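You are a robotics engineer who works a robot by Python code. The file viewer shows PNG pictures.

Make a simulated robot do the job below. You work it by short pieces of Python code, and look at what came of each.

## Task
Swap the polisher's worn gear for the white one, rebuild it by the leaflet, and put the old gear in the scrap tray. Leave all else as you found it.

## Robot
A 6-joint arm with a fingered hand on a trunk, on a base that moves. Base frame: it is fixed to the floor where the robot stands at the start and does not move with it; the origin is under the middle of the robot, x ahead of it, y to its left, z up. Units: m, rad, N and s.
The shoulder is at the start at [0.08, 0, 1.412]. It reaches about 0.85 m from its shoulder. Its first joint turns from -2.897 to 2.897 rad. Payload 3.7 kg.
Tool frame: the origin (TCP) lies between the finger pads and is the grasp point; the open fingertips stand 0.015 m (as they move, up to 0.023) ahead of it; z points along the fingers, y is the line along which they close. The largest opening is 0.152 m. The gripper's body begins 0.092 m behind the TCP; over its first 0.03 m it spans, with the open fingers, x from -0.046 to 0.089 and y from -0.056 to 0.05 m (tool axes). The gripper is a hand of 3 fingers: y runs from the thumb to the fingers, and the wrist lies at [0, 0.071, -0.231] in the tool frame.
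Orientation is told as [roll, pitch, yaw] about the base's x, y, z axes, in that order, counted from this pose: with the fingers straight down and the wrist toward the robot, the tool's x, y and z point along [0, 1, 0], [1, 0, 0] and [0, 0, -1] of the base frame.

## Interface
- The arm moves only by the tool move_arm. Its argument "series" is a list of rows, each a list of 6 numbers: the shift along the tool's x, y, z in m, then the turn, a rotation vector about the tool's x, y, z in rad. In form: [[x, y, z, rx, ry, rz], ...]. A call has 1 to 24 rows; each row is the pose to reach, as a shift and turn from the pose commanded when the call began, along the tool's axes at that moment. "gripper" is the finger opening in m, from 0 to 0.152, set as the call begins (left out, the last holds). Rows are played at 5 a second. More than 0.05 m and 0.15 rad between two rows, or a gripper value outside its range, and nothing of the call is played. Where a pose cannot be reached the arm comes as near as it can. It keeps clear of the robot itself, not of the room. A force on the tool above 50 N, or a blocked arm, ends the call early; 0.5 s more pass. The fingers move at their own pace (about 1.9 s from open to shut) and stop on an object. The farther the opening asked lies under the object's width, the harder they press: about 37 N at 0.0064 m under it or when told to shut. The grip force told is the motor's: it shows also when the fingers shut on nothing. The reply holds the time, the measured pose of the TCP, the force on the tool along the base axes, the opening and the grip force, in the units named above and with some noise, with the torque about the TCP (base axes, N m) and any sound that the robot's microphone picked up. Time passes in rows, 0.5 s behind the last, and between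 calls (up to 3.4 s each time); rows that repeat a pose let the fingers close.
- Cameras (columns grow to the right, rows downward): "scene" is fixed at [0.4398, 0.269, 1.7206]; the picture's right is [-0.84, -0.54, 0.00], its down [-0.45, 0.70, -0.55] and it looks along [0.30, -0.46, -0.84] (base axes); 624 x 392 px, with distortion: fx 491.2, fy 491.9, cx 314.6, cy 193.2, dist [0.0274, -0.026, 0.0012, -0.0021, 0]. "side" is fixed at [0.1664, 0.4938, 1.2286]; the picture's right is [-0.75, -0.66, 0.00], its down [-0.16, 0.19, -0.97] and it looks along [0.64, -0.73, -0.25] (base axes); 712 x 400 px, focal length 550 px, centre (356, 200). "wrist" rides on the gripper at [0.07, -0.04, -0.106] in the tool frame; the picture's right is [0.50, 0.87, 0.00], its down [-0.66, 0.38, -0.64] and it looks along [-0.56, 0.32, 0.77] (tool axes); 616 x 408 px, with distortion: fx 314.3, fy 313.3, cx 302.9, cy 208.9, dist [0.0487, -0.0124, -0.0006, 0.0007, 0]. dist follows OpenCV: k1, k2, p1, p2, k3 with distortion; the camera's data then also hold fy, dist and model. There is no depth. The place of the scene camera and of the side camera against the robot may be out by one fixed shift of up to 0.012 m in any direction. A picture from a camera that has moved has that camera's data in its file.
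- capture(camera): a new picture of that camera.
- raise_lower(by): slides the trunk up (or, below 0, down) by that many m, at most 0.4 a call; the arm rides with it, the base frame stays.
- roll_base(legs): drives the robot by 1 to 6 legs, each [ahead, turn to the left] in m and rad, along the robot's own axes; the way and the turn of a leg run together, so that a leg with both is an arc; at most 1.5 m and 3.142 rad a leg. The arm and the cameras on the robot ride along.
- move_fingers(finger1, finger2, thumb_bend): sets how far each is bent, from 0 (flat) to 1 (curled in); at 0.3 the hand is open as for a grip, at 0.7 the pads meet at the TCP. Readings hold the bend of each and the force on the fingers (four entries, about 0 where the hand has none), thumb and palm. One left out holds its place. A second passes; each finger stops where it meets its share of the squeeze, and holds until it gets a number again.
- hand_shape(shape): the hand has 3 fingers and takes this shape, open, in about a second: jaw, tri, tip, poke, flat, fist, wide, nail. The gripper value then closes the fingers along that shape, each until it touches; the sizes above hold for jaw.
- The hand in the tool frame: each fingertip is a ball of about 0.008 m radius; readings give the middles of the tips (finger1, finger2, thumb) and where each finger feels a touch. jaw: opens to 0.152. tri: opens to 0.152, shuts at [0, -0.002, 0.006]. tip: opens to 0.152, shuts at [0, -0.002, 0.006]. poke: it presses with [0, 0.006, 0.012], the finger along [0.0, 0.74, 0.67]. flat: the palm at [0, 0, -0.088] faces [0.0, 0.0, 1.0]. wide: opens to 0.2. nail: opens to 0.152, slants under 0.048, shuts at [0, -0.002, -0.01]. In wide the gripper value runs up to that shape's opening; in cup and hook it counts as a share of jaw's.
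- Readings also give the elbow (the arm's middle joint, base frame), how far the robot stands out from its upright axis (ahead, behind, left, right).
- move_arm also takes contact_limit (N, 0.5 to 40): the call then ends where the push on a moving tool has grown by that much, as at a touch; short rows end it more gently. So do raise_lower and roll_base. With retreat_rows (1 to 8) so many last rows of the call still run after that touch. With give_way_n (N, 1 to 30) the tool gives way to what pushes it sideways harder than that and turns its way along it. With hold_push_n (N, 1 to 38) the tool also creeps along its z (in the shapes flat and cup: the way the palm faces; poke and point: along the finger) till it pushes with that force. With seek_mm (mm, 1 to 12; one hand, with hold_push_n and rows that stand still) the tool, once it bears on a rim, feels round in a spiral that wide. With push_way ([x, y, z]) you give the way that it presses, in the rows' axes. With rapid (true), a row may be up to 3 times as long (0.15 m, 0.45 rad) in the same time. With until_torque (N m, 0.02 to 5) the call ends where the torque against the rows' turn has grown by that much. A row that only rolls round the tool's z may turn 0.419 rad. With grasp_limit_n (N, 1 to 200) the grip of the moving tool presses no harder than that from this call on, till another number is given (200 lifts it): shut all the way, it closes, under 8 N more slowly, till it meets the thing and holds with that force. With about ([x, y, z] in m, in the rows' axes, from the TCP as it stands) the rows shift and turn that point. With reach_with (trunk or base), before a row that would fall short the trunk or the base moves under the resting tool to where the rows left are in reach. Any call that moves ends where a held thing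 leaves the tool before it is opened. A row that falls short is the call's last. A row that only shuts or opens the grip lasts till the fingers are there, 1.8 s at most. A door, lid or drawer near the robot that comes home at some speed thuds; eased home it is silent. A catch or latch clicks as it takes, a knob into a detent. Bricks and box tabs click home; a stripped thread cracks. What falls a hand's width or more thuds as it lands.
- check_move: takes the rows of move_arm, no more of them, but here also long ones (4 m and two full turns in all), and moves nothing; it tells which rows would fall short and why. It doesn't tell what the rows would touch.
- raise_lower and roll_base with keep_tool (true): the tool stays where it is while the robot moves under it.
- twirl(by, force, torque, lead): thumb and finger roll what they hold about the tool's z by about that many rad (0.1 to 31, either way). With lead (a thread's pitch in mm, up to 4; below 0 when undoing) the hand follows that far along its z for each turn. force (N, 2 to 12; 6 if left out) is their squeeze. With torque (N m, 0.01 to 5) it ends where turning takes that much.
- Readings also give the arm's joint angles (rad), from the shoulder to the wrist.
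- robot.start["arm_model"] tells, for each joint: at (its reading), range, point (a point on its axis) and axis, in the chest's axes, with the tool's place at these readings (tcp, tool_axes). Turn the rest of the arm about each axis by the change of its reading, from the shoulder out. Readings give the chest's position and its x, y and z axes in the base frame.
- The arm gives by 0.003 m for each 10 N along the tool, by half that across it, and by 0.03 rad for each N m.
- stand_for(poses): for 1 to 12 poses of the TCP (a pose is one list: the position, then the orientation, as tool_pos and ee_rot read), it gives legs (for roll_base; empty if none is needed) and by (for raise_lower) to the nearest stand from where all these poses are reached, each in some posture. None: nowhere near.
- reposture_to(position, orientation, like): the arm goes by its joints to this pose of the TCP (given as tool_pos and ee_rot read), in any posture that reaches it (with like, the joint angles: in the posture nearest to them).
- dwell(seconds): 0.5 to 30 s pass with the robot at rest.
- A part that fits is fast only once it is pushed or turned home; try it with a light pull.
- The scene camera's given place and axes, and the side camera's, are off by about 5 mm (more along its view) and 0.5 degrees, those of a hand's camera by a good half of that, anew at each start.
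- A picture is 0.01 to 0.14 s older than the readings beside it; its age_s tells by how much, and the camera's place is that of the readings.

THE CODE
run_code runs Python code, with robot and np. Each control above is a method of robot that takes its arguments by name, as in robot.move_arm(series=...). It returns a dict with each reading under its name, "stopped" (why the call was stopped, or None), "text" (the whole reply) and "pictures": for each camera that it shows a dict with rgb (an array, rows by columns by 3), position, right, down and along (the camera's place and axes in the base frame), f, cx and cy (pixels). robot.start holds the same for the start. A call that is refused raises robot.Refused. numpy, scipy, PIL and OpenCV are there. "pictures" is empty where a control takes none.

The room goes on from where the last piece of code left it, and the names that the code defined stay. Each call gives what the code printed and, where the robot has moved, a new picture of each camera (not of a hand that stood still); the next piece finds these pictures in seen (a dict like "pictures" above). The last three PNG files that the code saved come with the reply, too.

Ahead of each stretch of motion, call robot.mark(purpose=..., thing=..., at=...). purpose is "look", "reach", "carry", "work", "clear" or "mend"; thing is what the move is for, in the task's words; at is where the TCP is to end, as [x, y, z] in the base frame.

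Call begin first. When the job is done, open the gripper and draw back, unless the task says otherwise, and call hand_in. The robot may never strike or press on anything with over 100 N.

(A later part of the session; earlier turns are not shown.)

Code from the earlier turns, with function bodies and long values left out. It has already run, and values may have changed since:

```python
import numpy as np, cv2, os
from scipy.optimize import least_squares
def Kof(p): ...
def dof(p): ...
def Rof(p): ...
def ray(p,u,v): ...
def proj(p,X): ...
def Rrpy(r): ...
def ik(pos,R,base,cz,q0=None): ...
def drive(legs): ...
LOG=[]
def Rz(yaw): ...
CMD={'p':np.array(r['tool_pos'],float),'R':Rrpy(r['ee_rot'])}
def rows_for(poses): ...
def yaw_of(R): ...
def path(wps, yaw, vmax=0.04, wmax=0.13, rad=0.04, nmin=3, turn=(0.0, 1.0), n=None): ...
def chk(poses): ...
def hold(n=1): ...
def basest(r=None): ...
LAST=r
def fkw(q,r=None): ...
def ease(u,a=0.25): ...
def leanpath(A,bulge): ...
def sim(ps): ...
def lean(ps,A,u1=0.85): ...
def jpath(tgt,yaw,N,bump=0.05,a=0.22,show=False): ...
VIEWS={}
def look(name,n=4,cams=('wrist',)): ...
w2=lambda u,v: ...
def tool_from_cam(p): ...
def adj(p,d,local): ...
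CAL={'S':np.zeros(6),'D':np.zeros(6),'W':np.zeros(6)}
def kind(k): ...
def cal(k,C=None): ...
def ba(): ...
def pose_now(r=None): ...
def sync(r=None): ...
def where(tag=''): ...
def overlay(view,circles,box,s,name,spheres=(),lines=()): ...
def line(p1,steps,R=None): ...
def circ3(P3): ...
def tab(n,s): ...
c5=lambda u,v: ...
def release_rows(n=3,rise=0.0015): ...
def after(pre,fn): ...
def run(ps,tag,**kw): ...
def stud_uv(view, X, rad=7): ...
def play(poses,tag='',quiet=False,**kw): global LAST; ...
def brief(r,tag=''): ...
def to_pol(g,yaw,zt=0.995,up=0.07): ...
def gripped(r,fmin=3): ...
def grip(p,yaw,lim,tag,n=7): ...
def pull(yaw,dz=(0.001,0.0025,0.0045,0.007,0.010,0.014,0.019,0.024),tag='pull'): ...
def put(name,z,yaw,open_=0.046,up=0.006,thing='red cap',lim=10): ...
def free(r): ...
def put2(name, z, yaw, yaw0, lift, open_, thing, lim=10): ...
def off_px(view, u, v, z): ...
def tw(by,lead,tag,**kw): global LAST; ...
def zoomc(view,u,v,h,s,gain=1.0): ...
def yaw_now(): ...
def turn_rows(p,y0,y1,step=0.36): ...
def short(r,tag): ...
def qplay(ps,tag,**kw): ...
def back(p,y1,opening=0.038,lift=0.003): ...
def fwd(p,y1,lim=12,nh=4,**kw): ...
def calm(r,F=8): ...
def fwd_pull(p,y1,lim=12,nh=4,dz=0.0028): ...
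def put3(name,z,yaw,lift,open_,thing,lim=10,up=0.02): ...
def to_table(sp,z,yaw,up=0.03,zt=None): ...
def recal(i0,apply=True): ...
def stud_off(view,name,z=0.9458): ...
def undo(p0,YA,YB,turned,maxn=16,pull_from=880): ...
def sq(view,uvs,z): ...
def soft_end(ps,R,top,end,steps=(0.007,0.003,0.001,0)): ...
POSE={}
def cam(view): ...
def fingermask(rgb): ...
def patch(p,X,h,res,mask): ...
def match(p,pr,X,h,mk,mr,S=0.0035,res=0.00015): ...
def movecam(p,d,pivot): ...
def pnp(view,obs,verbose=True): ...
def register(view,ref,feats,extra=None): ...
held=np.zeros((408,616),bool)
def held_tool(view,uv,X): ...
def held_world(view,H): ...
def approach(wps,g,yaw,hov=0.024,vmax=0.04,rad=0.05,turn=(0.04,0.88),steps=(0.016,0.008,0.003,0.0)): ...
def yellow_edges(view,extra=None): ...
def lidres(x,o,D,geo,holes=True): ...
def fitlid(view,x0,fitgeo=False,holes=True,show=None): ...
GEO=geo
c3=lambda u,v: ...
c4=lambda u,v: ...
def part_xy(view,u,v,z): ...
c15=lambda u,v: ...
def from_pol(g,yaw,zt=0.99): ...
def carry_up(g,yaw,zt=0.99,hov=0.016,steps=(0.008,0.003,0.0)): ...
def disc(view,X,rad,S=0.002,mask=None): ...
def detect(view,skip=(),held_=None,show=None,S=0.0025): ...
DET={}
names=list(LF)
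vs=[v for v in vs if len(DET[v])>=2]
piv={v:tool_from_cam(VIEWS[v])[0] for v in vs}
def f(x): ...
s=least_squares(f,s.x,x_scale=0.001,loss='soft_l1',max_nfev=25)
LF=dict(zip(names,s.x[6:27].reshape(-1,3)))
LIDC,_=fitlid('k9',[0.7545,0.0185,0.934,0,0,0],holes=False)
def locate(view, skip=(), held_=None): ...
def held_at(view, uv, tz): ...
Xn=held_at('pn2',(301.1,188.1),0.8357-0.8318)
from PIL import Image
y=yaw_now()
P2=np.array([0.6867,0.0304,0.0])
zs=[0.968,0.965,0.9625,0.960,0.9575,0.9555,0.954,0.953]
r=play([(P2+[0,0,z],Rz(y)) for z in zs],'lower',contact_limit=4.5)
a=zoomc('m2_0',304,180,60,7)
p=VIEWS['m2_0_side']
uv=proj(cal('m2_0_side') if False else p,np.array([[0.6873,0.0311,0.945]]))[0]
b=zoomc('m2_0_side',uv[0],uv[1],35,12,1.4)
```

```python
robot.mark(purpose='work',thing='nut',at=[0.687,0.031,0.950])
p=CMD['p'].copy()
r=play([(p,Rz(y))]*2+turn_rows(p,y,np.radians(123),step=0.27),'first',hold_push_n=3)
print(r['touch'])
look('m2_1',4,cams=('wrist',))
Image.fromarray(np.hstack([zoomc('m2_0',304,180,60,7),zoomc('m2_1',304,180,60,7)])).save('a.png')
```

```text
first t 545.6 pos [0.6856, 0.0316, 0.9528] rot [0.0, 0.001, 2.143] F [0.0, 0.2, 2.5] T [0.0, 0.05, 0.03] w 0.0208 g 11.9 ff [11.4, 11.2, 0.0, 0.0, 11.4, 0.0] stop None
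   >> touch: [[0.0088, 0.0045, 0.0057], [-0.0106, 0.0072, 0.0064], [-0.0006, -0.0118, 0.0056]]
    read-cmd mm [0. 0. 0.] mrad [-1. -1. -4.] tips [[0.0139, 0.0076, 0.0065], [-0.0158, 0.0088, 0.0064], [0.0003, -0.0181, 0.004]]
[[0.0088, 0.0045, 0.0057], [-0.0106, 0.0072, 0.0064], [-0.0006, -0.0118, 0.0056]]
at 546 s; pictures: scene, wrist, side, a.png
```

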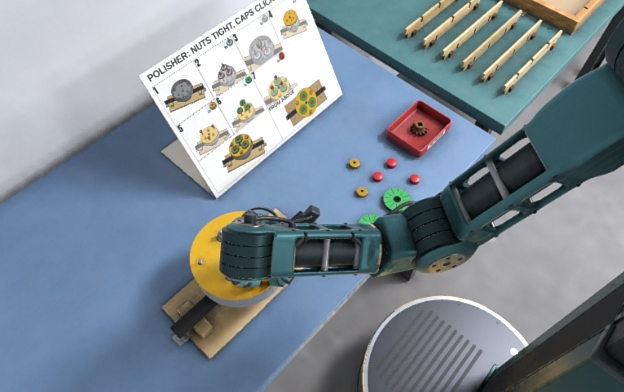

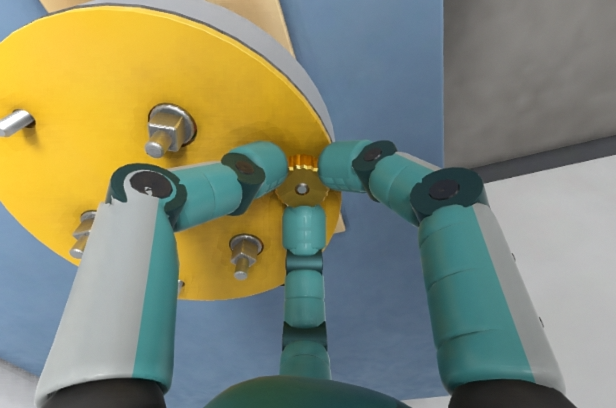

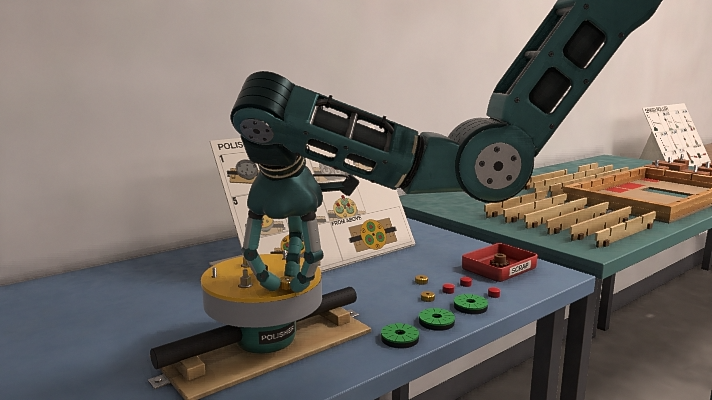

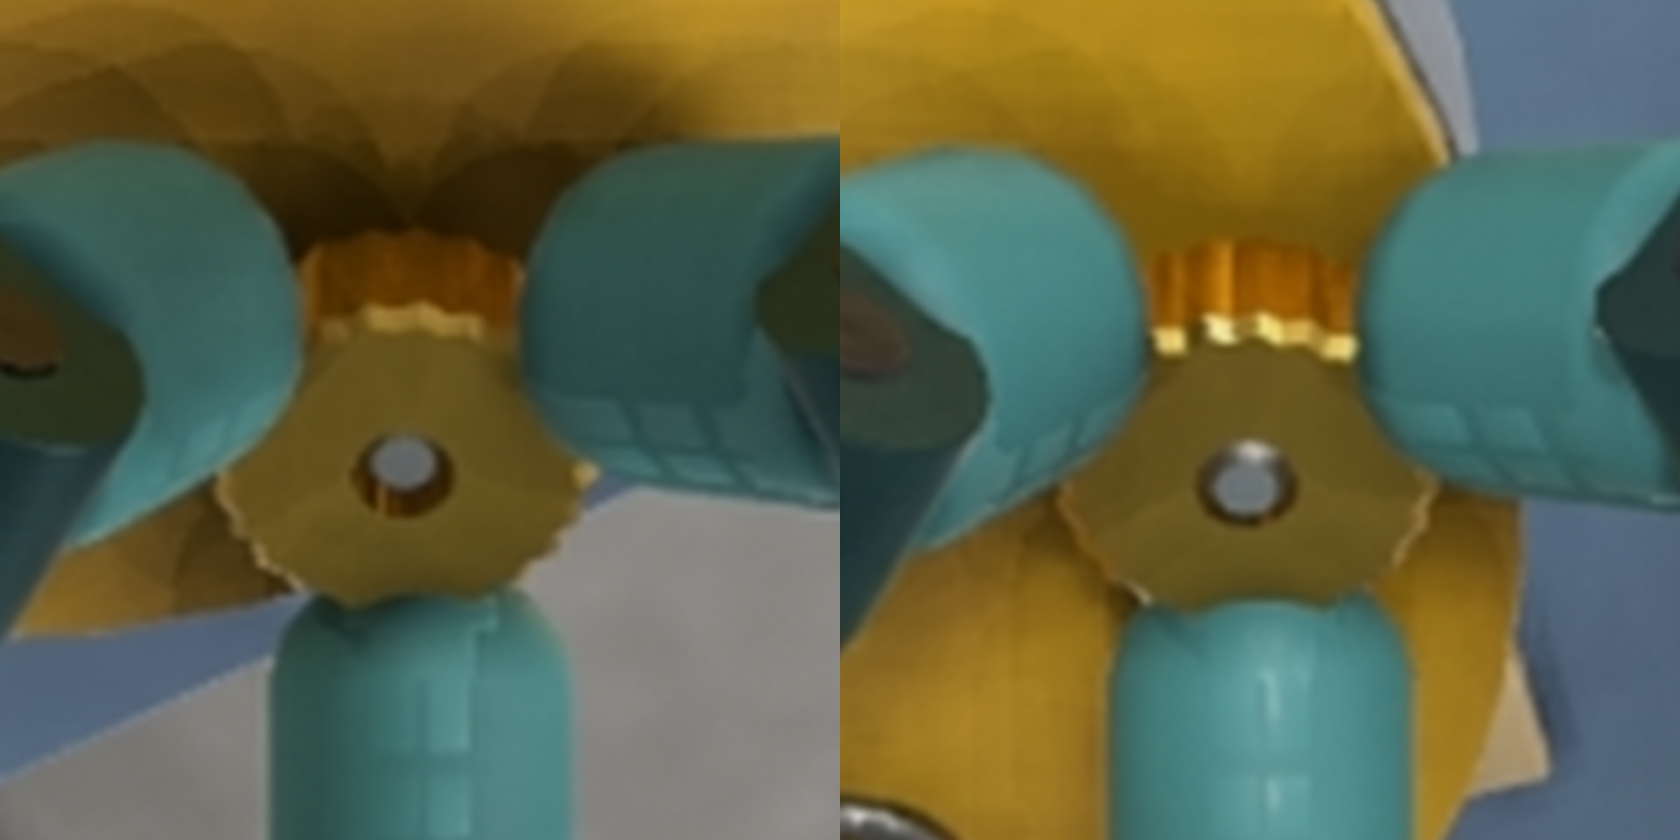

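```python
CMD['p']=np.array([0.6867,0.0304,0.9521])
for i,l in enumerate(LOG):
    if len(l)==5 and l[0] in('back','fwd') and i<75:
        r=l[1];print(i,l[0],np.round(l[2],4),r['tool_pos'],'yaw %.0f'%(np.degrees(r['ee_rot'][2])%360),r['contact_force'],r['wrist_torque'][2],r['grip_width'],(circ3(r['fingertips'])[0]*1000).round(1),r['clock'])
print(LAST['text'])
```

```text
46 fwd [0.688  0.0303 0.9505] [0.6872, 0.0309, 0.95] yaw 197 [0.1, 0.0, -2.8] -0.01 0.0235 [-0.3 -0.7] 185.9
47 back [0.6882 0.0303 0.951 ] [0.6874, 0.0332, 0.9513] yaw 125 [0.6, 0.5, -0.4] -0.03 0.0412 [-0.5 -0. ] 188.4
48 fwd [0.6882 0.0303 0.951 ] [0.6866, 0.0313, 0.9497] yaw 198 [-1.9, -1.6, 0.1] -0.05 0.0217 [-0.3  0.3] 191.8
49 back [0.6882 0.0303 0.951 ] [0.6871, 0.0318, 0.9499] yaw 125 [0.4, 1.2, 0.4] 0.01 0.0404 [0.  0.1] 194.2
50 fwd [0.6882 0.0303 0.951 ] [0.6871, 0.0314, 0.9501] yaw 197 [0.6, -2.6, 0.4] 0.01 0.0185 [0.2 0.1] 196.9
51 back [0.6882 0.0303 0.951 ] [0.687, 0.0318, 0.95] yaw 125 [0.5, -0.5, -0.1] 0.0 0.039 [0.3 0.4] 199.5
52 fwd [0.6882 0.0303 0.951 ] [0.6873, 0.0315, 0.95] yaw 197 [-0.9, -0.9, 0.1] 0.02 0.0191 [ 1.  -0.5] 202.2
53 back [0.6882 0.0303 0.951 ] [0.6698, 0.0398, 0.9502] yaw 128 [-30.6, 16.6, 2.8] 1.37 0.0433 [-5.4 -1.8] 205.0
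54 fwd [0.6882 0.0303 0.951 ] [0.6859, 0.0342, 0.9556] yaw 197 [-2.7, 2.3, 9.7] -0.05 0.0274 [-2.6 -1.7] 207.1
56 back [0.6882 0.0303 0.955 ] [0.6874, 0.032, 0.9558] yaw 125 [0.7, -0.5, 0.3] 0.02 0.0401 [ 0.2 -0.5] 209.5
57 fwd [0.6885 0.0297 0.9516] [0.686, 0.0326, 0.9506] yaw 197 [2.5, 1.8, 1.7] -0.02 0.0199 [-0.2 -0.2] 212.3
58 back [0.6885 0.0297 0.9548] [0.6863, 0.0308, 0.9547] yaw 125 [0.6, -0.2, -0.5] 0.03 0.0378 [-1.1  0.3] 215.4
59 fwd [0.6885 0.0297 0.9518] [0.6878, 0.0317, 0.9511] yaw 197 [-1.0, 1.9, 0.7] -0.02 0.0217 [0.4 0.6] 218.2
60 back [0.6885 0.0297 0.9551] [0.6871, 0.0312, 0.9546] yaw 125 [-0.4, 0.2, 0.5] -0.01 0.038 [-1.  -0.2] 220.7
61 fwd [0.6885 0.0297 0.9521] [0.6885, 0.0322, 0.951] yaw 198 [0.8, 0.4, -0.6] -0.02 0.019 [-0.4  0.2] 222.8
62 back [0.6885 0.0297 0.9554] [0.6869, 0.0319, 0.9549] yaw 125 [1.0, 0.3, 0.1] -0.03 0.0373 [-1.6 -0.5] 226.0
63 fwd [0.6885 0.0297 0.9524] [0.6875, 0.0311, 0.952] yaw 197 [0.8, 0.4, -2.3] 0.02 0.0206 [0.4 0.4] 228.8
64 back [0.6885 0.0297 0.9556] [0.6884, 0.0314, 0.955] yaw 126 [-0.5, -0.7, 0.3] -0.02 0.0379 [ 0.1 -0.5] 231.3
65 fwd [0.6885 0.0297 0.9526] [0.6869, 0.0333, 0.9513] yaw 197 [-3.1, 0.6, -0.3] -0.01 0.0218 [ 0.4 -0.8] 233.3
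66 back [0.6885 0.0297 0.9558] [0.6876, 0.0317, 0.9555] yaw 125 [0.4, 0.1, 1.0] 0.01 0.0389 [-0.3  0.3] 236.4
67 fwd [0.6885 0.0297 0.9553] [0.6867, 0.0311, 0.9513] yaw 199 [0.0, -0.1, -4.7] 0.0 0.0181 [0.  0.3] 238.7
68 back [0.6885 0.0297 0.9556] [0.6866, 0.0322, 0.9536] yaw 123 [0.0, 0.0, -0.3] 0.02 0.0361 [-0.1  0.5] 241.8
69 fwd [0.6885 0.0297 0.9554] [0.689, 0.0319, 0.952] yaw 199 [2.4, 2.5, -4.1] -0.02 0.0176 [0.5 0.8] 243.9
70 back [0.6885 0.0297 0.9557] [0.6869, 0.0314, 0.9539] yaw 123 [-0.3, -0.6, 0.5] -0.02 0.0386 [0.5 0.1] 247.2
71 fwd [0.6885 0.0297 0.9555] [0.6866, 0.0312, 0.9521] yaw 199 [2.2, 0.8, -5.8] 0.0 0.0202 [0.1 0.7] 249.3
72 back [0.6885 0.0297 0.9558] [0.6888, 0.0313, 0.9557] yaw 123 [0.1, -0.5, 0.8] -0.04 0.0384 [ 0.1 -0.8] 252.3
73 fwd [0.6885 0.0297 0.9556] [0.6878, 0.0318, 0.9519] yaw 199 [0.5, 0.0, -6.6] -0.02 0.0213 [-0.2  0.4] 254.5
74 back [0.6885 0.0297 0.956 ] [0.6864, 0.033, 0.9551] yaw 123 [0.2, -0.3, 0.2] -0.02 0.0379 [-0.1  0.9] 257.4
clock: 545.6
tool_pos: [0.6856, 0.0316, 0.9528]
ee_rot: [0.0, 0.001, 2.143]
contact_force: [0.0, 0.2, 2.5]
wrist_torque: [0.0, 0.05, 0.03]
grip_width: 0.0208
gripper_force: 11.9
shape: tip
bend: [0.66, 0.65, 0.64]
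finger forces: [11.4, 11.2, 0.0, 0.0, 11.4, 0.0]
fingertips: [[0.0139, 0.0076, 0.0065], [-0.0158, 0.0088, 0.0064], [0.0003, -0.0181, 0.004]]
touch: [[0.0088, 0.0045, 0.0057], [-0.0106, 0.0072, 0.0064], [-0.0006, -0.0118, 0.0056]]
joint angles: [-0.944, 0.461, 0.0, 1.473, -0.756, -1.981, -1.658]
elbow: [0.4632, -0.0914, 1.1227]
joints allow a turn about the tool's z of: [0.0, -1.396]
trunk travel left (down, up): [-0.773, 0.067]
robot x, y, heading: [0.257, -0.2086, -0.163]
stands out: [0.439, 0.268, 0.419, 0.304]
chest position: [0.2565, -0.2079, 1.4129]
chest axes: [[0.9868, -0.1621, 0.0001], [0.1621, 0.9868, -0.0002], [-0.0001, 0.0002, 1.0]]
at 546 s; pictures: none, as the robot has not moved
```

```python
YA,YB=np.radians(123),np.radians(199)
P2=np.array([0.6875,0.0310,0.9516])
def fwd_t(p,y1,lim=12,nh=4,step=0.36,tq=0.16):
    y0=yaw_now();return qplay([(np.array(p,float),Rz(y0))]*nh+turn_rows(p,y0,y1,step),'fwd',gripper=0.0,grasp_limit_n=lim,until_torque=tq)
NS={'nut2':1}
for i in range(3):
    r=back(P2,YB)
    if not calm(r): break
    r=fwd(P2,YA) if i<2 else fwd_pull(P2,YA)
    NS['nut2']+=1;P2[2]-=0.0001
    if not calm(r,10): break
look('m2_2',4,cams=('wrist',))
Image.fromarray(np.hstack([zoomc('m2_1',304,180,60,7),zoomc('m2_2',304,180,60,7)])).save('a.png')
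```

```text
back      t 548.1 p [0.6874, 0.0318, 0.9525] yaw 199 F [-0.3, -0.2, 0.1] Tz 0.05 w 0.0382 ff [0.1, 0.0, 0.0] c [0.1 0.6] r 27.7  
fwd       t 550.4 p [0.6869, 0.031, 0.9507] yaw 123 F [-0.1, 0.5, -0.1] Tz 0.01 w 0.0186 ff [7.2, 6.9, 8.6] c [-1.   0.8] r 17.6  
back      t 553.5 p [0.6876, 0.0304, 0.9528] yaw 199 F [-0.1, -0.1, 0.5] Tz -0.02 w 0.039 ff [0.1, 0.1, 0.0] c [ 0.2 -0.4] r 27.8  
fwd       t 555.6 p [0.6862, 0.031, 0.9496] yaw 123 F [-1.4, 1.9, -1.0] Tz 0.02 w 0.0212 ff [10.7, 11.1, 9.1] c [-1.5 -0.4] r 17.5  
back      t 558.1 p [0.6879, 0.0305, 0.9532] yaw 199 F [0.6, -0.9, 0.2] Tz -0.03 w 0.0391 ff [0.0, 0.0, 0.0] c [-0.1 -0. ] r 27.5  
fwd       t 560.1 p [0.686, 0.0316, 0.9507] yaw 123 F [-1.9, 1.7, -5.4] Tz 0.0 w 0.0195 ff [10.6, 10.6, 11.0] c [-1.6 -0.5] r 17.7
at 560 s; pictures: scene, wrist, side, a.png
```

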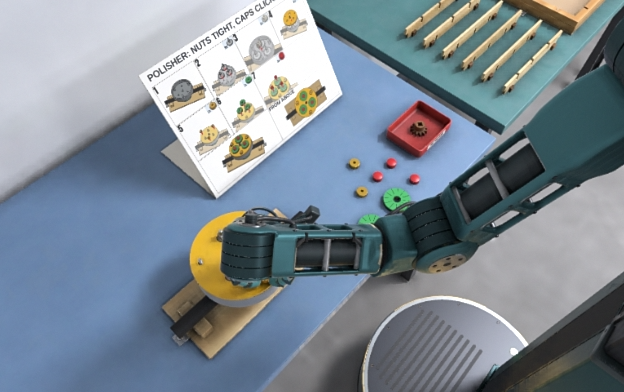

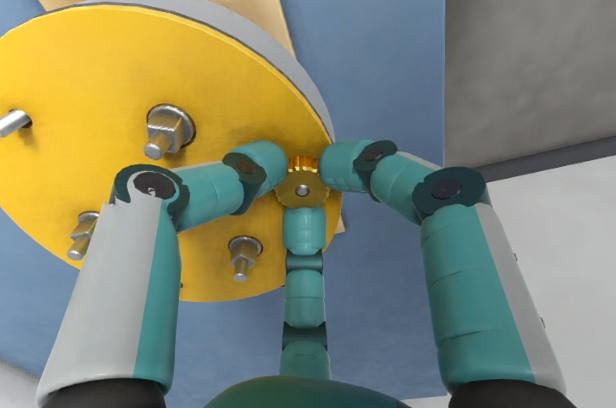

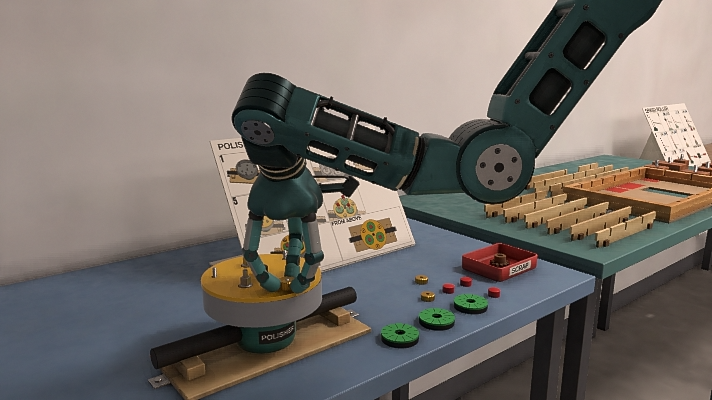

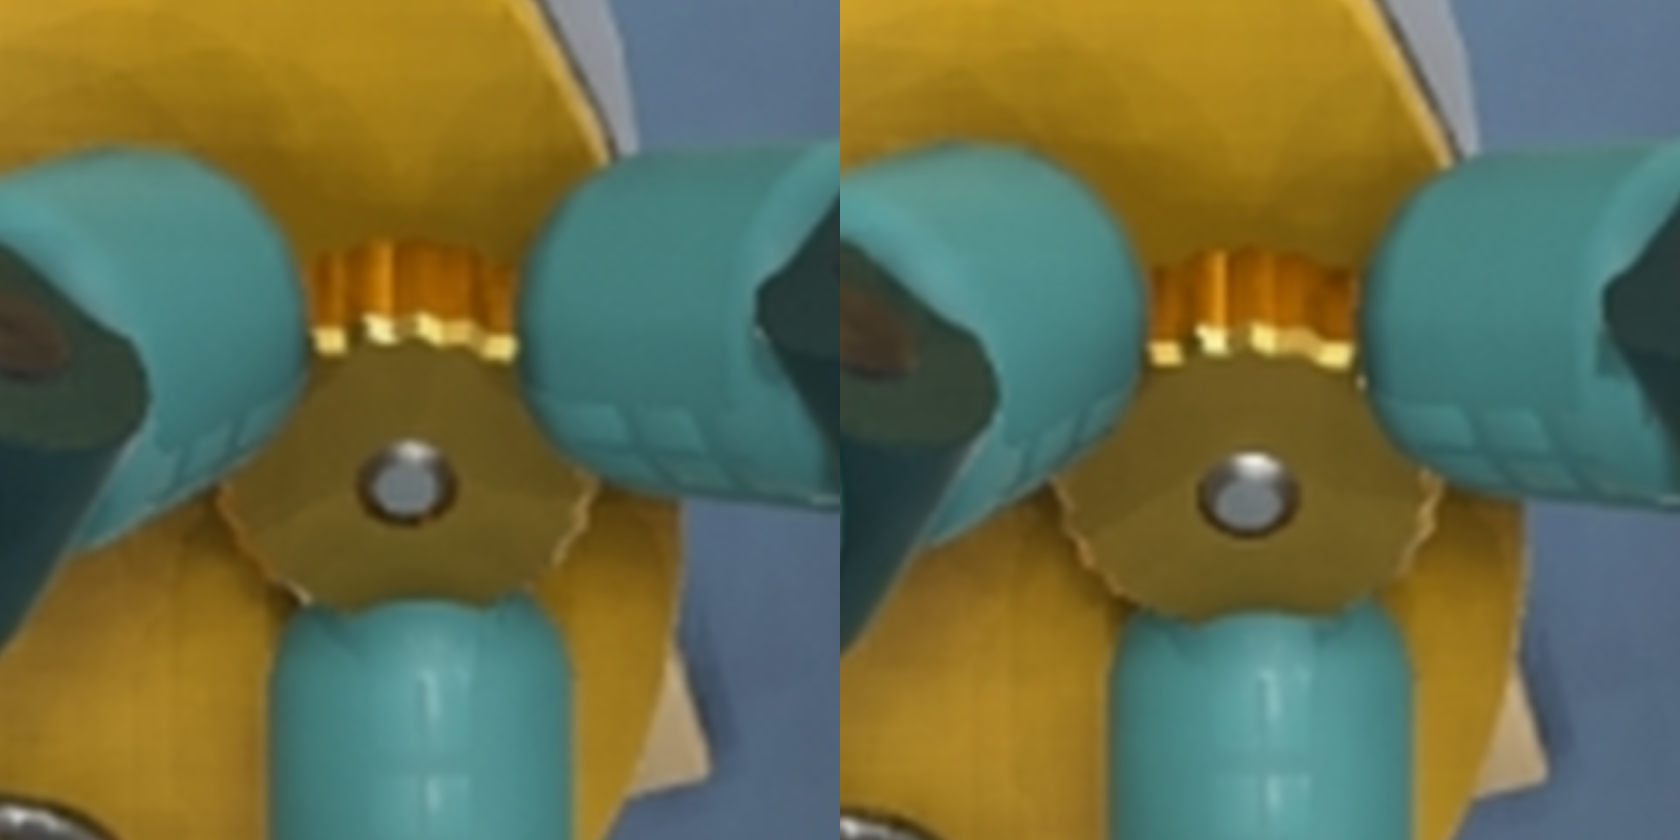

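```python
P2=np.array([0.6872,0.0313,0.9524])
def rundown(name,P,ya,yb,nmax,dz=0.00004,slow_from=13,tq=0.16,lift=0.0033):
    for i in range(nmax):
        r=back(P,yb,lift=lift)
        if not calm(r): return r
        r=fwd_t(P,ya,step=0.36 if NS[name]<slow_from else 0.22,tq=tq)
        NS[name]+=1;P[2]-=dz
        if not calm(r,9) or abs(r['wrist_torque'][2])>0.1: print('strokes',NS[name]);print(r['text']);return r
    print('strokes',NS[name]);return r
r=rundown('nut2',P2,YA,YB,9)
look('m2_3',4,cams=('wrist',))
Image.fromarray(np.hstack([zoomc('n2_0',304,180,60,7),zoomc('m2_3',304,180,60,7)])).save('a.png')
```

```text
back      t 563.0 p [0.6878, 0.0312, 0.9543] yaw 199 F [0.0, 0.1, 0.3] Tz 0.02 w 0.0402 ff [0.1, 0.0, 0.0] c [0.5 0.1] r 27.6  
fwd       t 564.9 p [0.6857, 0.0318, 0.9501] yaw 123 F [-0.6, 2.6, -0.2] Tz 0.04 w 0.0223 ff [9.5, 11.7, 8.4] c [-0.1 -1.2] r 17.6  
back      t 567.4 p [0.6866, 0.0319, 0.954] yaw 199 F [-0.9, 0.1, -0.5] Tz -0.02 w 0.0388 ff [0.0, 0.0, 0.1] c [-0.5 -0.9] r 27.5  
fwd       t 569.5 p [0.6861, 0.031, 0.9499] yaw 123 F [-1.7, 2.1, -0.2] Tz 0.03 w 0.021 ff [10.1, 10.4, 10.7] c [-0.7 -0.6] r 17.3  
back      t 572.0 p [0.6857, 0.0313, 0.9549] yaw 199 F [-0.1, 0.1, -0.4] Tz 0.01 w 0.0379 ff [0.0, 0.1, 0.1] c [1.2 0.2] r 27.2  
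fwd       t 574.0 p [0.6862, 0.0318, 0.95] yaw 123 F [0.1, 2.7, -0.5] Tz 0.05 w 0.0207 ff [10.7, 12.0, 9.6] c [-1.2 -1.1] r 16.8  
back      t 576.5 p [0.6865, 0.0302, 0.9541] yaw 199 F [-0.2, 0.1, 0.6] Tz 0.0 w 0.0395 ff [0.0, 0.1, 0.1] c [0.1 0.1] r 27.3  
fwd       t 578.6 p [0.6862, 0.03, 0.9506] yaw 123 F [-1.5, 2.5, 0.5] Tz 0.04 w 0.0209 ff [10.0, 9.9, 9.2] c [-1.4 -0.6] r 17.5  
back      t 581.0 p [0.6864, 0.0305, 0.9542] yaw 199 F [0.3, -0.2, -0.2] Tz 0.01 w 0.037 ff [0.1, 0.0, 0.1] c [-0.7  0.2] r 27.2  
fwd       t 583.1 p [0.6866, 0.0326, 0.9505] yaw 123 F [-1.1, -0.4, 0.1] Tz 0.01 w 0.0179 ff [10.5, 9.2, 10.6] c [-0.6 -1.6] r 17.0  
back      t 585.5 p [0.6879, 0.0312, 0.9545] yaw 199 F [0.5, 0.9, -0.3] Tz -0.01 w 0.0378 ff [0.0, 0.1, 0.1] c [ 0.  -0.2] r 27.9  
fwd       t 587.6 p [0.687, 0.031, 0.9503] yaw 123 F [-0.5, 2.5, -1.3] Tz 0.05 w 0.019 ff [8.1, 10.7, 9.8] c [-0.4 -1.2] r 18.1  
back      t 590.0 p [0.6876, 0.0309, 0.954] yaw 199 F [-0.5, -0.5, 1.2] Tz 0.01 w 0.0381 ff [0.1, 0.1, 0.0] c [-1.2  0.2] r 27.2  
fwd       t 592.1 p [0.6859, 0.0319, 0.95] yaw 123 F [-1.1, 3.2, -0.7] Tz 0.03 w 0.02 ff [10.6, 12.3, 10.3] c [-1.3 -0.8] r 17.5  
back      t 594.5 p [0.6877, 0.0301, 0.953] yaw 199 F [-0.3, 0.4, 0.9] Tz -0.01 w 0.0376 ff [0.1, 0.0, 0.1] c [-0.1  0.1] r 27.4  
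fwd       t 596.7 p [0.6866, 0.0311, 0.9504] yaw 123 F [-0.6, 2.3, -0.9] Tz 0.02 w 0.02 ff [10.9, 11.4, 9.9] c [-2.1 -0.6] r 17.7  
back      t 599.1 p [0.6872, 0.0303, 0.9551] yaw 199 F [0.2, 0.6, -0.1] Tz 0.0 w 0.0384 ff [0.0, 0.1, 0.1] c [-0.5 -0.1] r 27.0  
fwd       t 601.9 p [0.6858, 0.0304, 0.9488] yaw 123 F [-1.1, -0.3, -1.2] Tz 0.02 w 0.0185 ff [7.3, 7.7, 8.1] c [0.2 0.1] r 17.8  
strokes 13
at 602 s; pictures: scene, wrist, side, a.png
```

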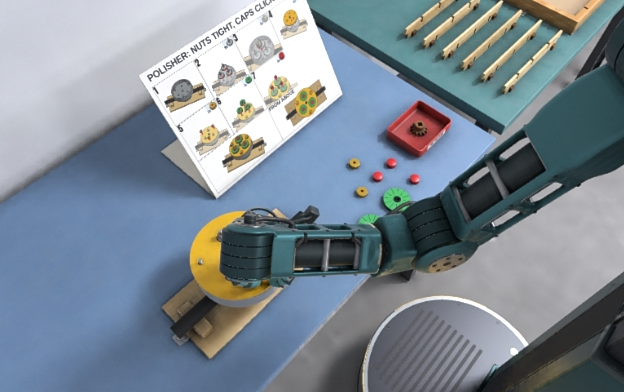

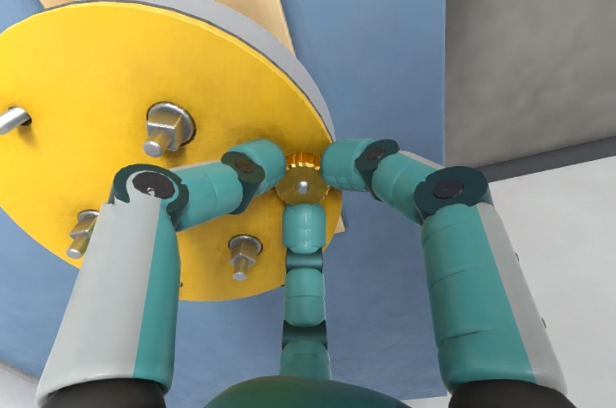

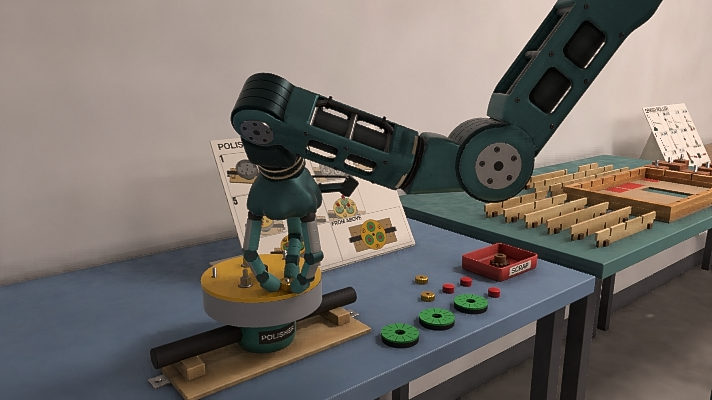

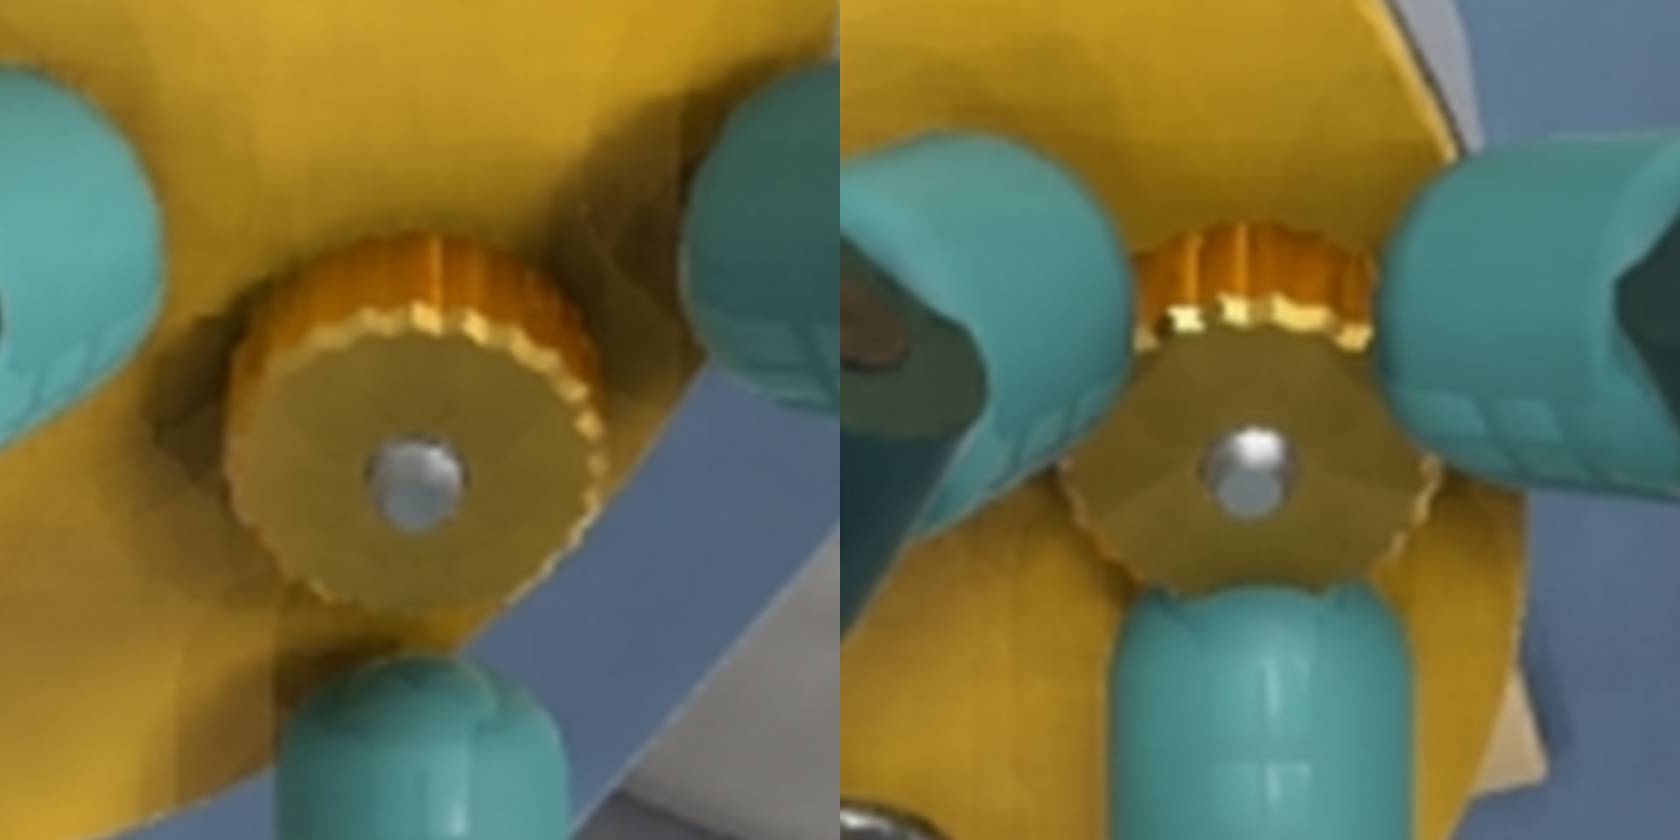

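```python
P2[:2]=[0.6871,0.0315]
r=rundown('nut2',P2,YA,YB,4,dz=0.0)
look('m2_4',4,cams=('wrist',))
Image.fromarray(np.hstack([zoomc('m2_3',304,180,60,7),zoomc('m2_4',304,180,60,7)])).save('a.png')
```

```text
back      t 605.3 p [0.6879, 0.0328, 0.9544] yaw 199 F [-0.5, -0.5, 0.5] Tz 0.0 w 0.0374 ff [0.0, 0.0, 0.0] c [ 0.6 -0.8] r 27.2  
fwd       t 608.0 p [0.6878, 0.0312, 0.9508] yaw 122 F [3.1, 0.0, -0.2] Tz -0.01 w 0.0165 ff [8.7, 12.7, 13.5] c [-0.2  0.2] r 17.5  
back      t 610.4 p [0.6861, 0.0318, 0.956] yaw 199 F [-0.4, -0.4, -0.1] Tz 0.05 w 0.0392 ff [0.0, 0.0, 0.1] c [-0.1 -0.5] r 27.5  
fwd       t 613.1 p [0.6878, 0.0326, 0.9503] yaw 123 F [1.1, 2.9, 0.0] Tz 0.04 w 0.0217 ff [9.0, 12.0, 9.9] c [ 0.7 -1.6] r 17.4  
back      t 616.0 p [0.686, 0.0314, 0.9549] yaw 199 F [0.1, 0.1, -0.5] Tz 0.02 w 0.0399 ff [0.1, 0.0, 0.0] c [-0.9  0.2] r 27.3  
fwd       t 618.6 p [0.6862, 0.032, 0.9511] yaw 123 F [0.3, 3.7, 0.7] Tz 0.03 w 0.02 ff [6.8, 9.2, 8.5] c [-0.5 -1.3] r 17.8  
back      t 621.1 p [0.6868, 0.0321, 0.9552] yaw 199 F [-0.3, 0.9, -0.1] Tz 0.0 w 0.0384 ff [0.1, 0.0, 0.0] c [-0.5  0.1] r 26.9  
fwd       t 623.7 p [0.6866, 0.0321, 0.9505] yaw 123 F [1.4, 0.7, 0.1] Tz 0.05 w 0.0207 ff [5.7, 6.1, 8.0] c [ 0.9 -0.3] r 17.9  
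strokes 17
at 624 s; pictures: scene, wrist, side, a.png
```

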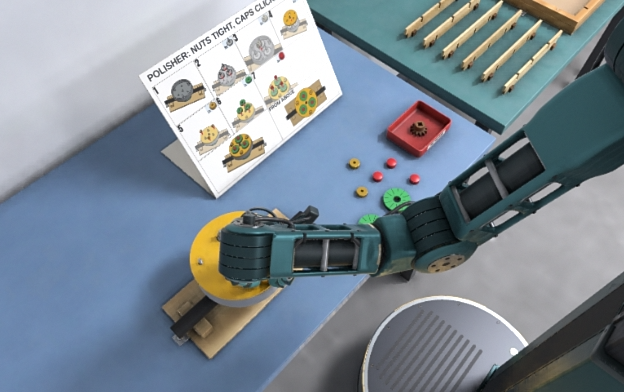

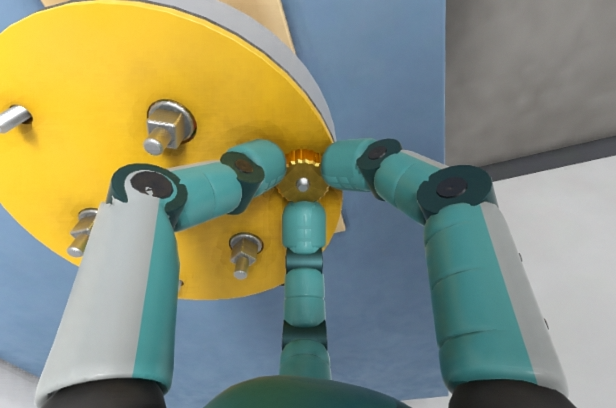

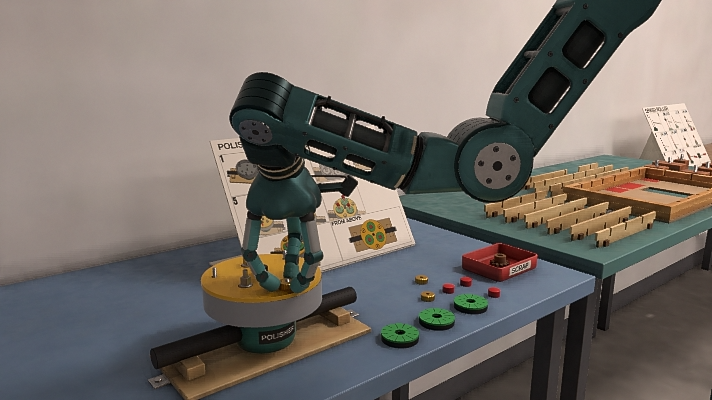

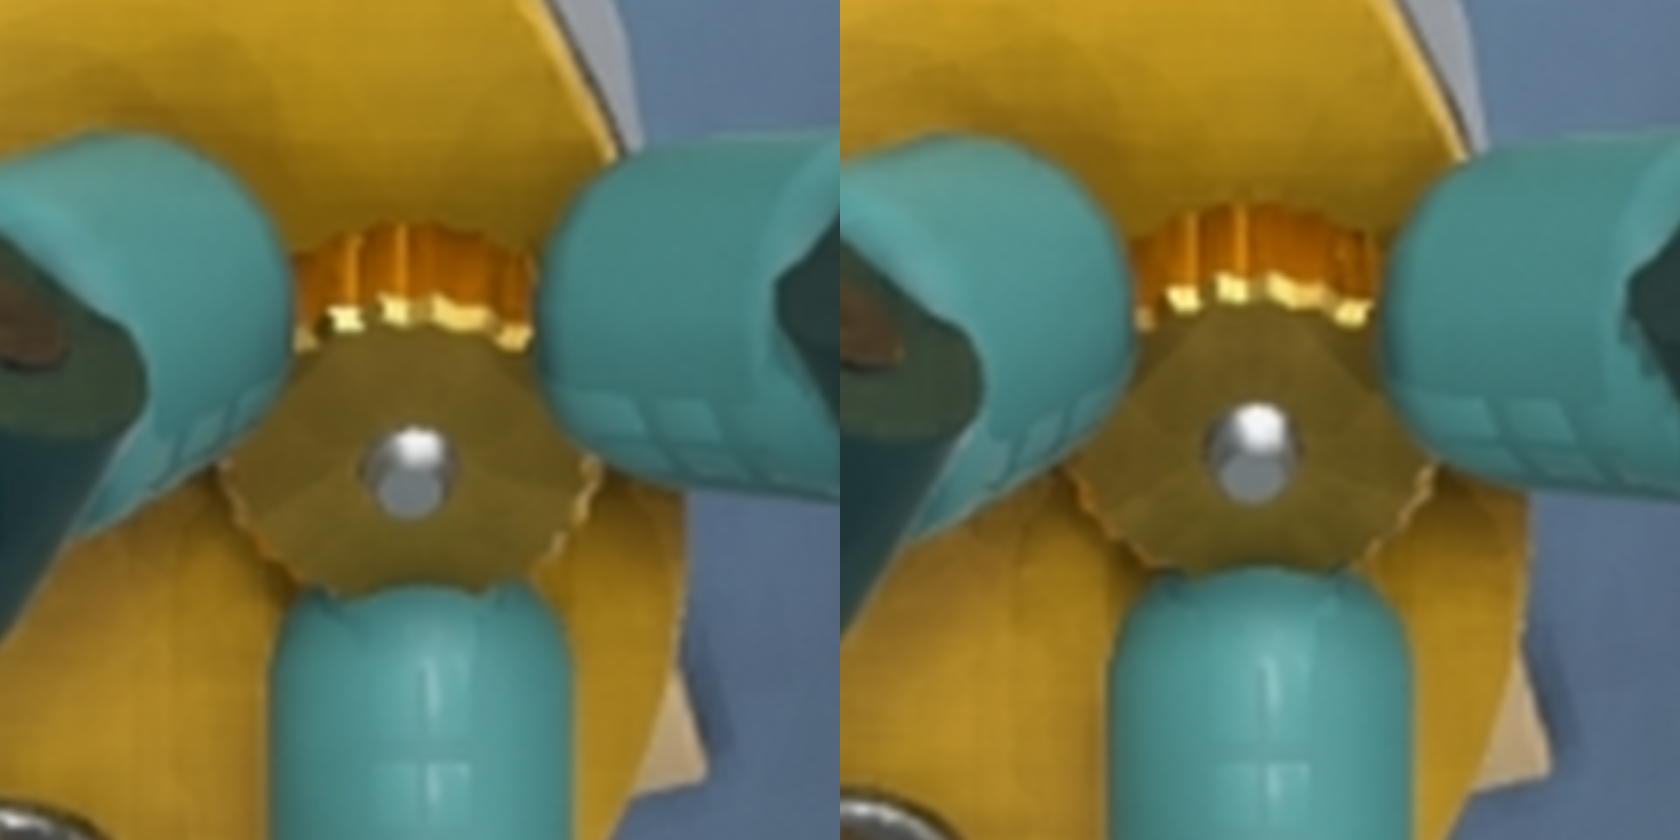

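```python
P2=np.array([0.6872,0.0316,0.9520])
r=back(P2,YB,lift=0.0036)
r=qplay([(P2,Rz(YB))]*5,'close',gripper=0.0,grasp_limit_n=12);print(r['fingertips'],r['touch'])
look('m2_5',4)
r=qplay(turn_rows(P2,YB,YB-np.radians(37.5),0.13),'turn',until_torque=0.10);print(r['text'])
look('m2_6',4)
Image.fromarray(np.hstack([zoomc('m2_5',304,180,42,10),zoomc('m2_6',304,180,42,10)])).save('a.png')
```

```text
back      t 626.4 p [0.6848, 0.0308, 0.956] yaw 199 F [-0.7, -0.1, -0.4] Tz 0.0 w 0.0368 ff [0.1, 0.0, 0.1] c [0.1 0.7] r 27.4  
close     t 628.2 p [0.6868, 0.0313, 0.9512] yaw 199 F [0.2, -0.7, 0.1] Tz 0.02 w 0.0193 ff [10.8, 10.4, 10.8] c [ 0.5 -0.8] r 17.5  
[[0.015, 0.0089, 0.0058], [-0.0142, 0.0086, 0.0059], [0.0003, -0.0183, 0.0061]] [[0.0096, 0.0073, 0.006], [-0.0096, 0.0051, 0.0058], [0.0007, -0.0134, 0.0061]]
turn      t 629.7 p [0.687, 0.0317, 0.9515] yaw 162 F [0.4, 2.4, -1.7] Tz 0.14 w 0.0189 ff [10.6, 11.2, 12.3] c [ 0.5 -0.8] r 17.5  
clock: 629.7
tool_pos: [0.687, 0.0317, 0.9515]
ee_rot: [-0.005, 0.0, 2.823]
contact_force: [0.4, 2.4, -1.7]
wrist_torque: [0.02, 0.02, 0.14]
grip_width: 0.0189
gripper_force: 12.4
shape: tip
bend: [0.65, 0.66, 0.65]
finger forces: [10.6, 11.2, 0.0, 0.0, 12.3, 0.0]
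fingertips: [[0.015, 0.0089, 0.0058], [-0.0142, 0.0086, 0.0059], [0.0003, -0.0183, 0.0061]]
touch: [[0.0099, 0.0064, 0.0062], [-0.0099, 0.0039, 0.006], [0.0013, -0.0134, 0.0054]]
joint angles: [-0.929, 0.323, 0.0, 1.696, -0.602, -1.627, -2.215]
elbow: [0.4393, -0.1222, 1.1003]
joints allow a turn about the tool's z of: [0.698, -0.698]
trunk travel left (down, up): [-0.773, 0.067]
robot x, y, heading: [0.2571, -0.2086, -0.163]
stands out: [0.451, 0.268, 0.37, 0.304]
chest position: [0.2555, -0.2063, 1.412]
chest axes: [[0.9868, -0.1621, -0.0003], [0.1621, 0.9868, -0.001], [0.0004, 0.0009, 1.0]]
at 630 s; pictures: scene, wrist, side, a.png
```

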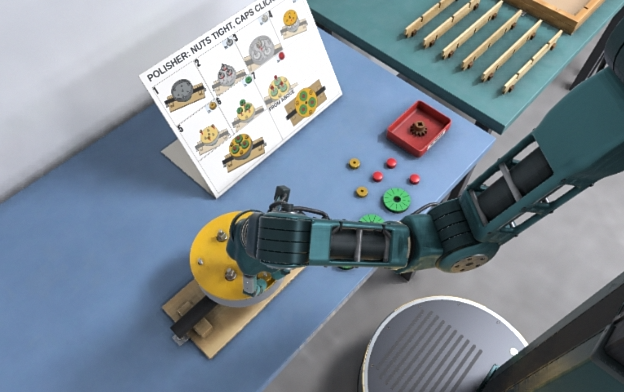

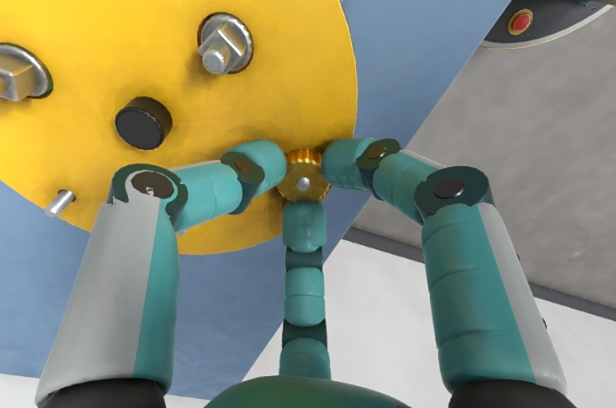

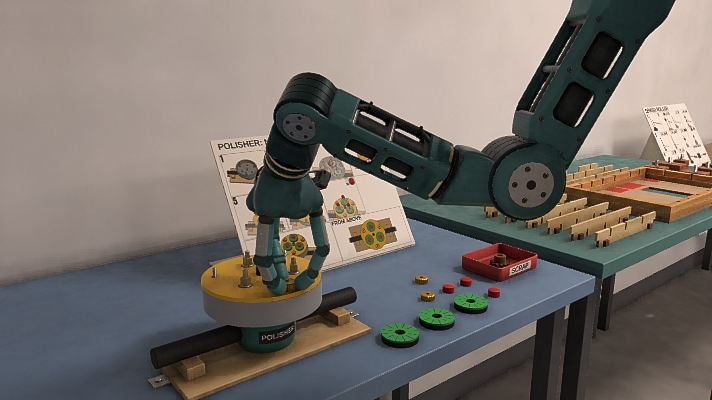

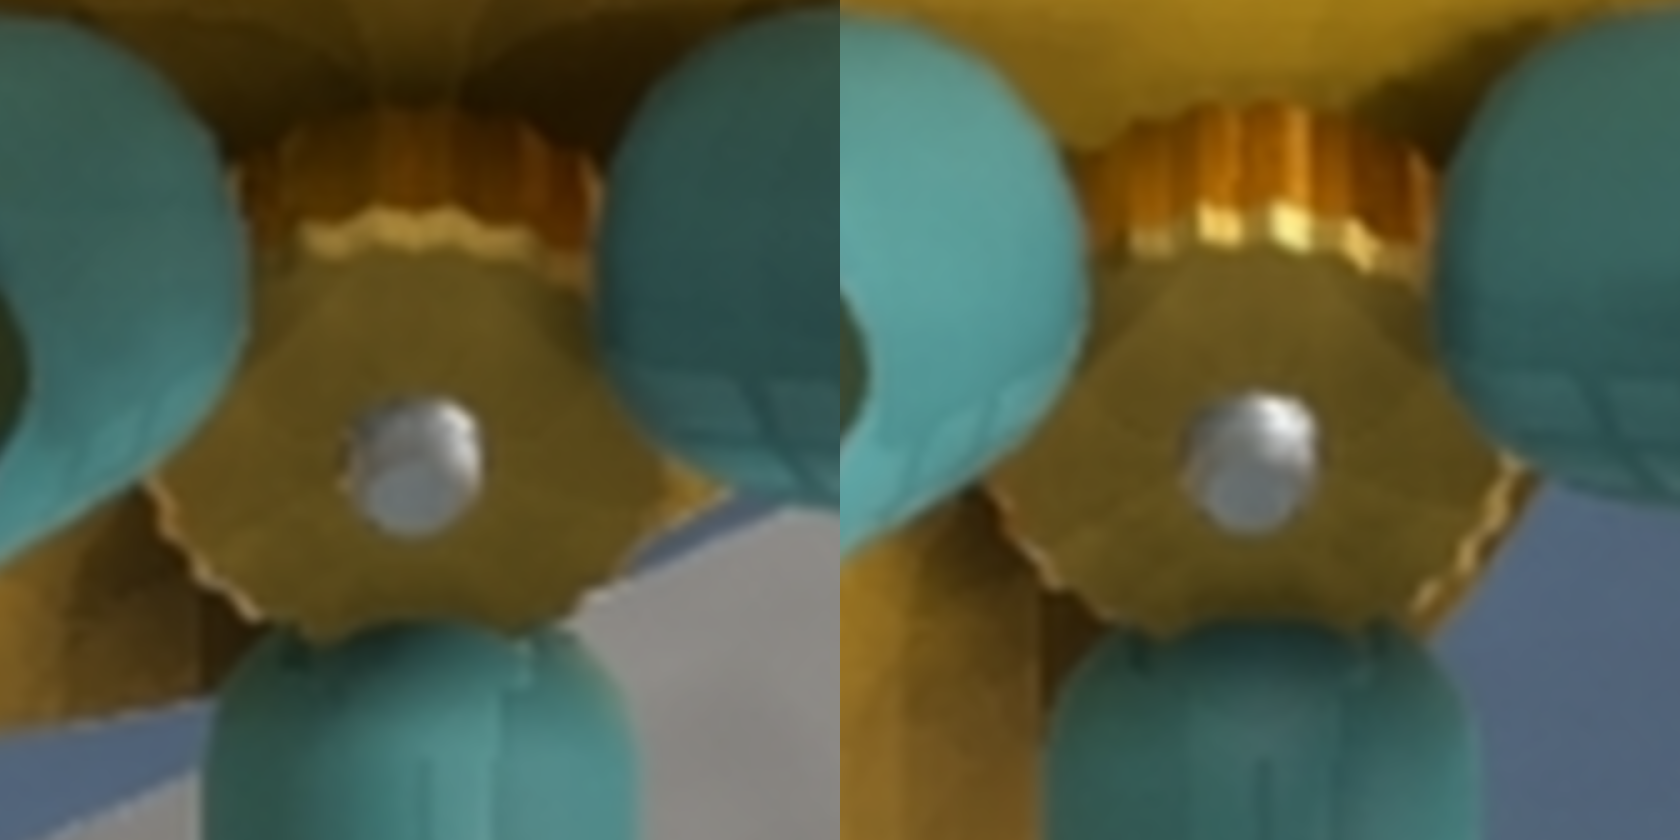

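```python
for i in range(38,47):
    l=LOG[i];r=l[1];print(i,l[0],r['clock'],r['tool_pos'],r['ee_rot'],r['contact_force'],r['wrist_torque'],r['finger forces'],r['stopped'],[x for x in r['text'].split('\n') if not x.startswith(('clock','tool_pos','ee_rot','contact_force','wrist_torque','grip_width','gripper_force','shape','bend','finger','joint','elbow','trunk','robot x','stands','chest','touch'))])
for i,l in enumerate(LOG):
    r=l[1]
    if 75<i<150 and abs(r['wrist_torque'][2])>0.055: print(i,l[0],r['clock'],r['contact_force'],r['wrist_torque'],r['stopped'])
print([ (i,l[0]) for i,l in enumerate(LOG) if 75<i<150])
```

```text
38 carry padC 109.1 [0.6119, -0.1282, 0.8362] [-0.002, -0.001, 2.448] [0.3, 0.0, 0.0] [0.0, -0.02, 0.03] [8.4, 9.6, 0.0, 0.0, 8.7, 0.0] None []
39 release 110.9 [0.6113, -0.1276, 0.8381] [0.0, -0.001, 2.448] [0.0, 0.0, -0.6] [0.0, 0.01, -0.01] [0.1, 0.1, 0.0, 0.0, 0.0, 0.0] None []
40 up 111.9 [0.611, -0.1292, 0.8663] [-0.002, -0.001, 2.448] [-0.1, 0.2, 0.2] [0.0, 0.0, 0.02] [0.0, 0.1, 0.0, 0.0, 0.0, 0.0] None []
41 to nut2 113.9 [0.6859, 0.0312, 0.9554] [-0.001, 0.001, 2.953] [0.5, -0.5, -0.2] [0.01, 0.02, -0.01] [0.0, 0.1, 0.0, 0.1, 0.0, 0.0] None []
42 touch lid 116.5 [0.6867, 0.0303, 0.9497] [-0.005, 0.006, 2.95] [-2.7, -0.5, 14.3] [-0.04, 0.07, -0.03] [0.7, 0.8, 0.0, 0.1, 0.5, 0.0] None []
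43 ease 117.4 [0.6869, 0.0305, 0.9501] [-0.003, -0.001, 2.951] [-1.4, 2.0, 1.8] [0.03, 0.0, -0.01] [0.0, 0.0, 0.0, 0.0, 0.0, 0.0] None []
44 hard grip 184.5 [0.6872, 0.0311, 0.9498] [0.008, -0.006, 3.135] [-0.3, 0.3, -2.5] [-0.03, -0.01, -0.02] [25.3, 25.1, 0.0, 0.1, 25.1, 0.0] None ['mean force: [-0.3, -0.6, -2.0]']
45 turn 185.2 [0.6872, 0.031, 0.9499] [0.01, -0.005, -3.018] [-0.7, -0.4, -3.0] [0.01, 0.02, -0.05] [25.3, 25.6, 0.0, 0.0, 25.0, 0.0] None []
46 fwd 185.9 [0.6872, 0.0309, 0.95] [0.008, -0.002, -2.838] [0.1, 0.0, -2.8] [0.03, -0.03, -0.01] [25.7, 25.5, 0.0, 0.0, 24.9, 0.1] None []
119 fwd 372.6 [2.7, -0.5, 0.0] [0.02, 0.0, -0.06] None
[(76, 'back'), (77, 'fwd'), (78, 'carry nut2'), (79, 'release'), (80, 'to nut3'), (81, 'grip'), (82, 'turn'), (83, 'reopen'), (84, 'fwd'), (85, 'back'), (86, 'fwd'), (87, 'back'), (88, 'fwd'), (89, 'back'), (90, 'fwd'), (91, 'back'), (92, 'fwd'), (93, 'back'), (94, 'fwd'), (95, 'back'), (96, 'fwd'), (97, 'back'), (98, 'fwd'), (99, 'back'), (100, 'fwd'), (101, 'back'), (102, 'fwd'), (103, 'back'), (104, 'fwd'), (105, 'back'), (106, 'fwd'), (107, 'back'), (108, 'fwd'), (109, 'back'), (110, 'fwd'), (111, 'back'), (112, 'fwd'), (113, 'carry nut3'), (114, 'release'), (115, 'to nut1'), (116, 'down'), (117, 'fwd'), (118, 'back'), (119, 'fwd'), (120, 'back'), (121, 'fwd'), (122, 'back'), (123, 'fwd'), (124, 'back'), (125, 'fwd'), (126, 'back'), (127, 'fwd'), (128, 'back'), (129, 'fwd'), (130, 'back'), (131, 'fwd'), (132, 'back'), (133, 'fwd'), (134, 'back'), (135, 'fwd'), (136, 'back'), (137, 'fwd'), (138, 'back'), (139, 'fwd'), (140, 'back'), (141, 'fwd'), (142, 'back'), (143, 'fwd'), (144, 'back'), (145, 'fwd'), (146, 'back'), (147, 'fwd'), (148, 'back'), (149, 'fwd')]
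at 630 s; pictures: none, as the robot has not moved
```

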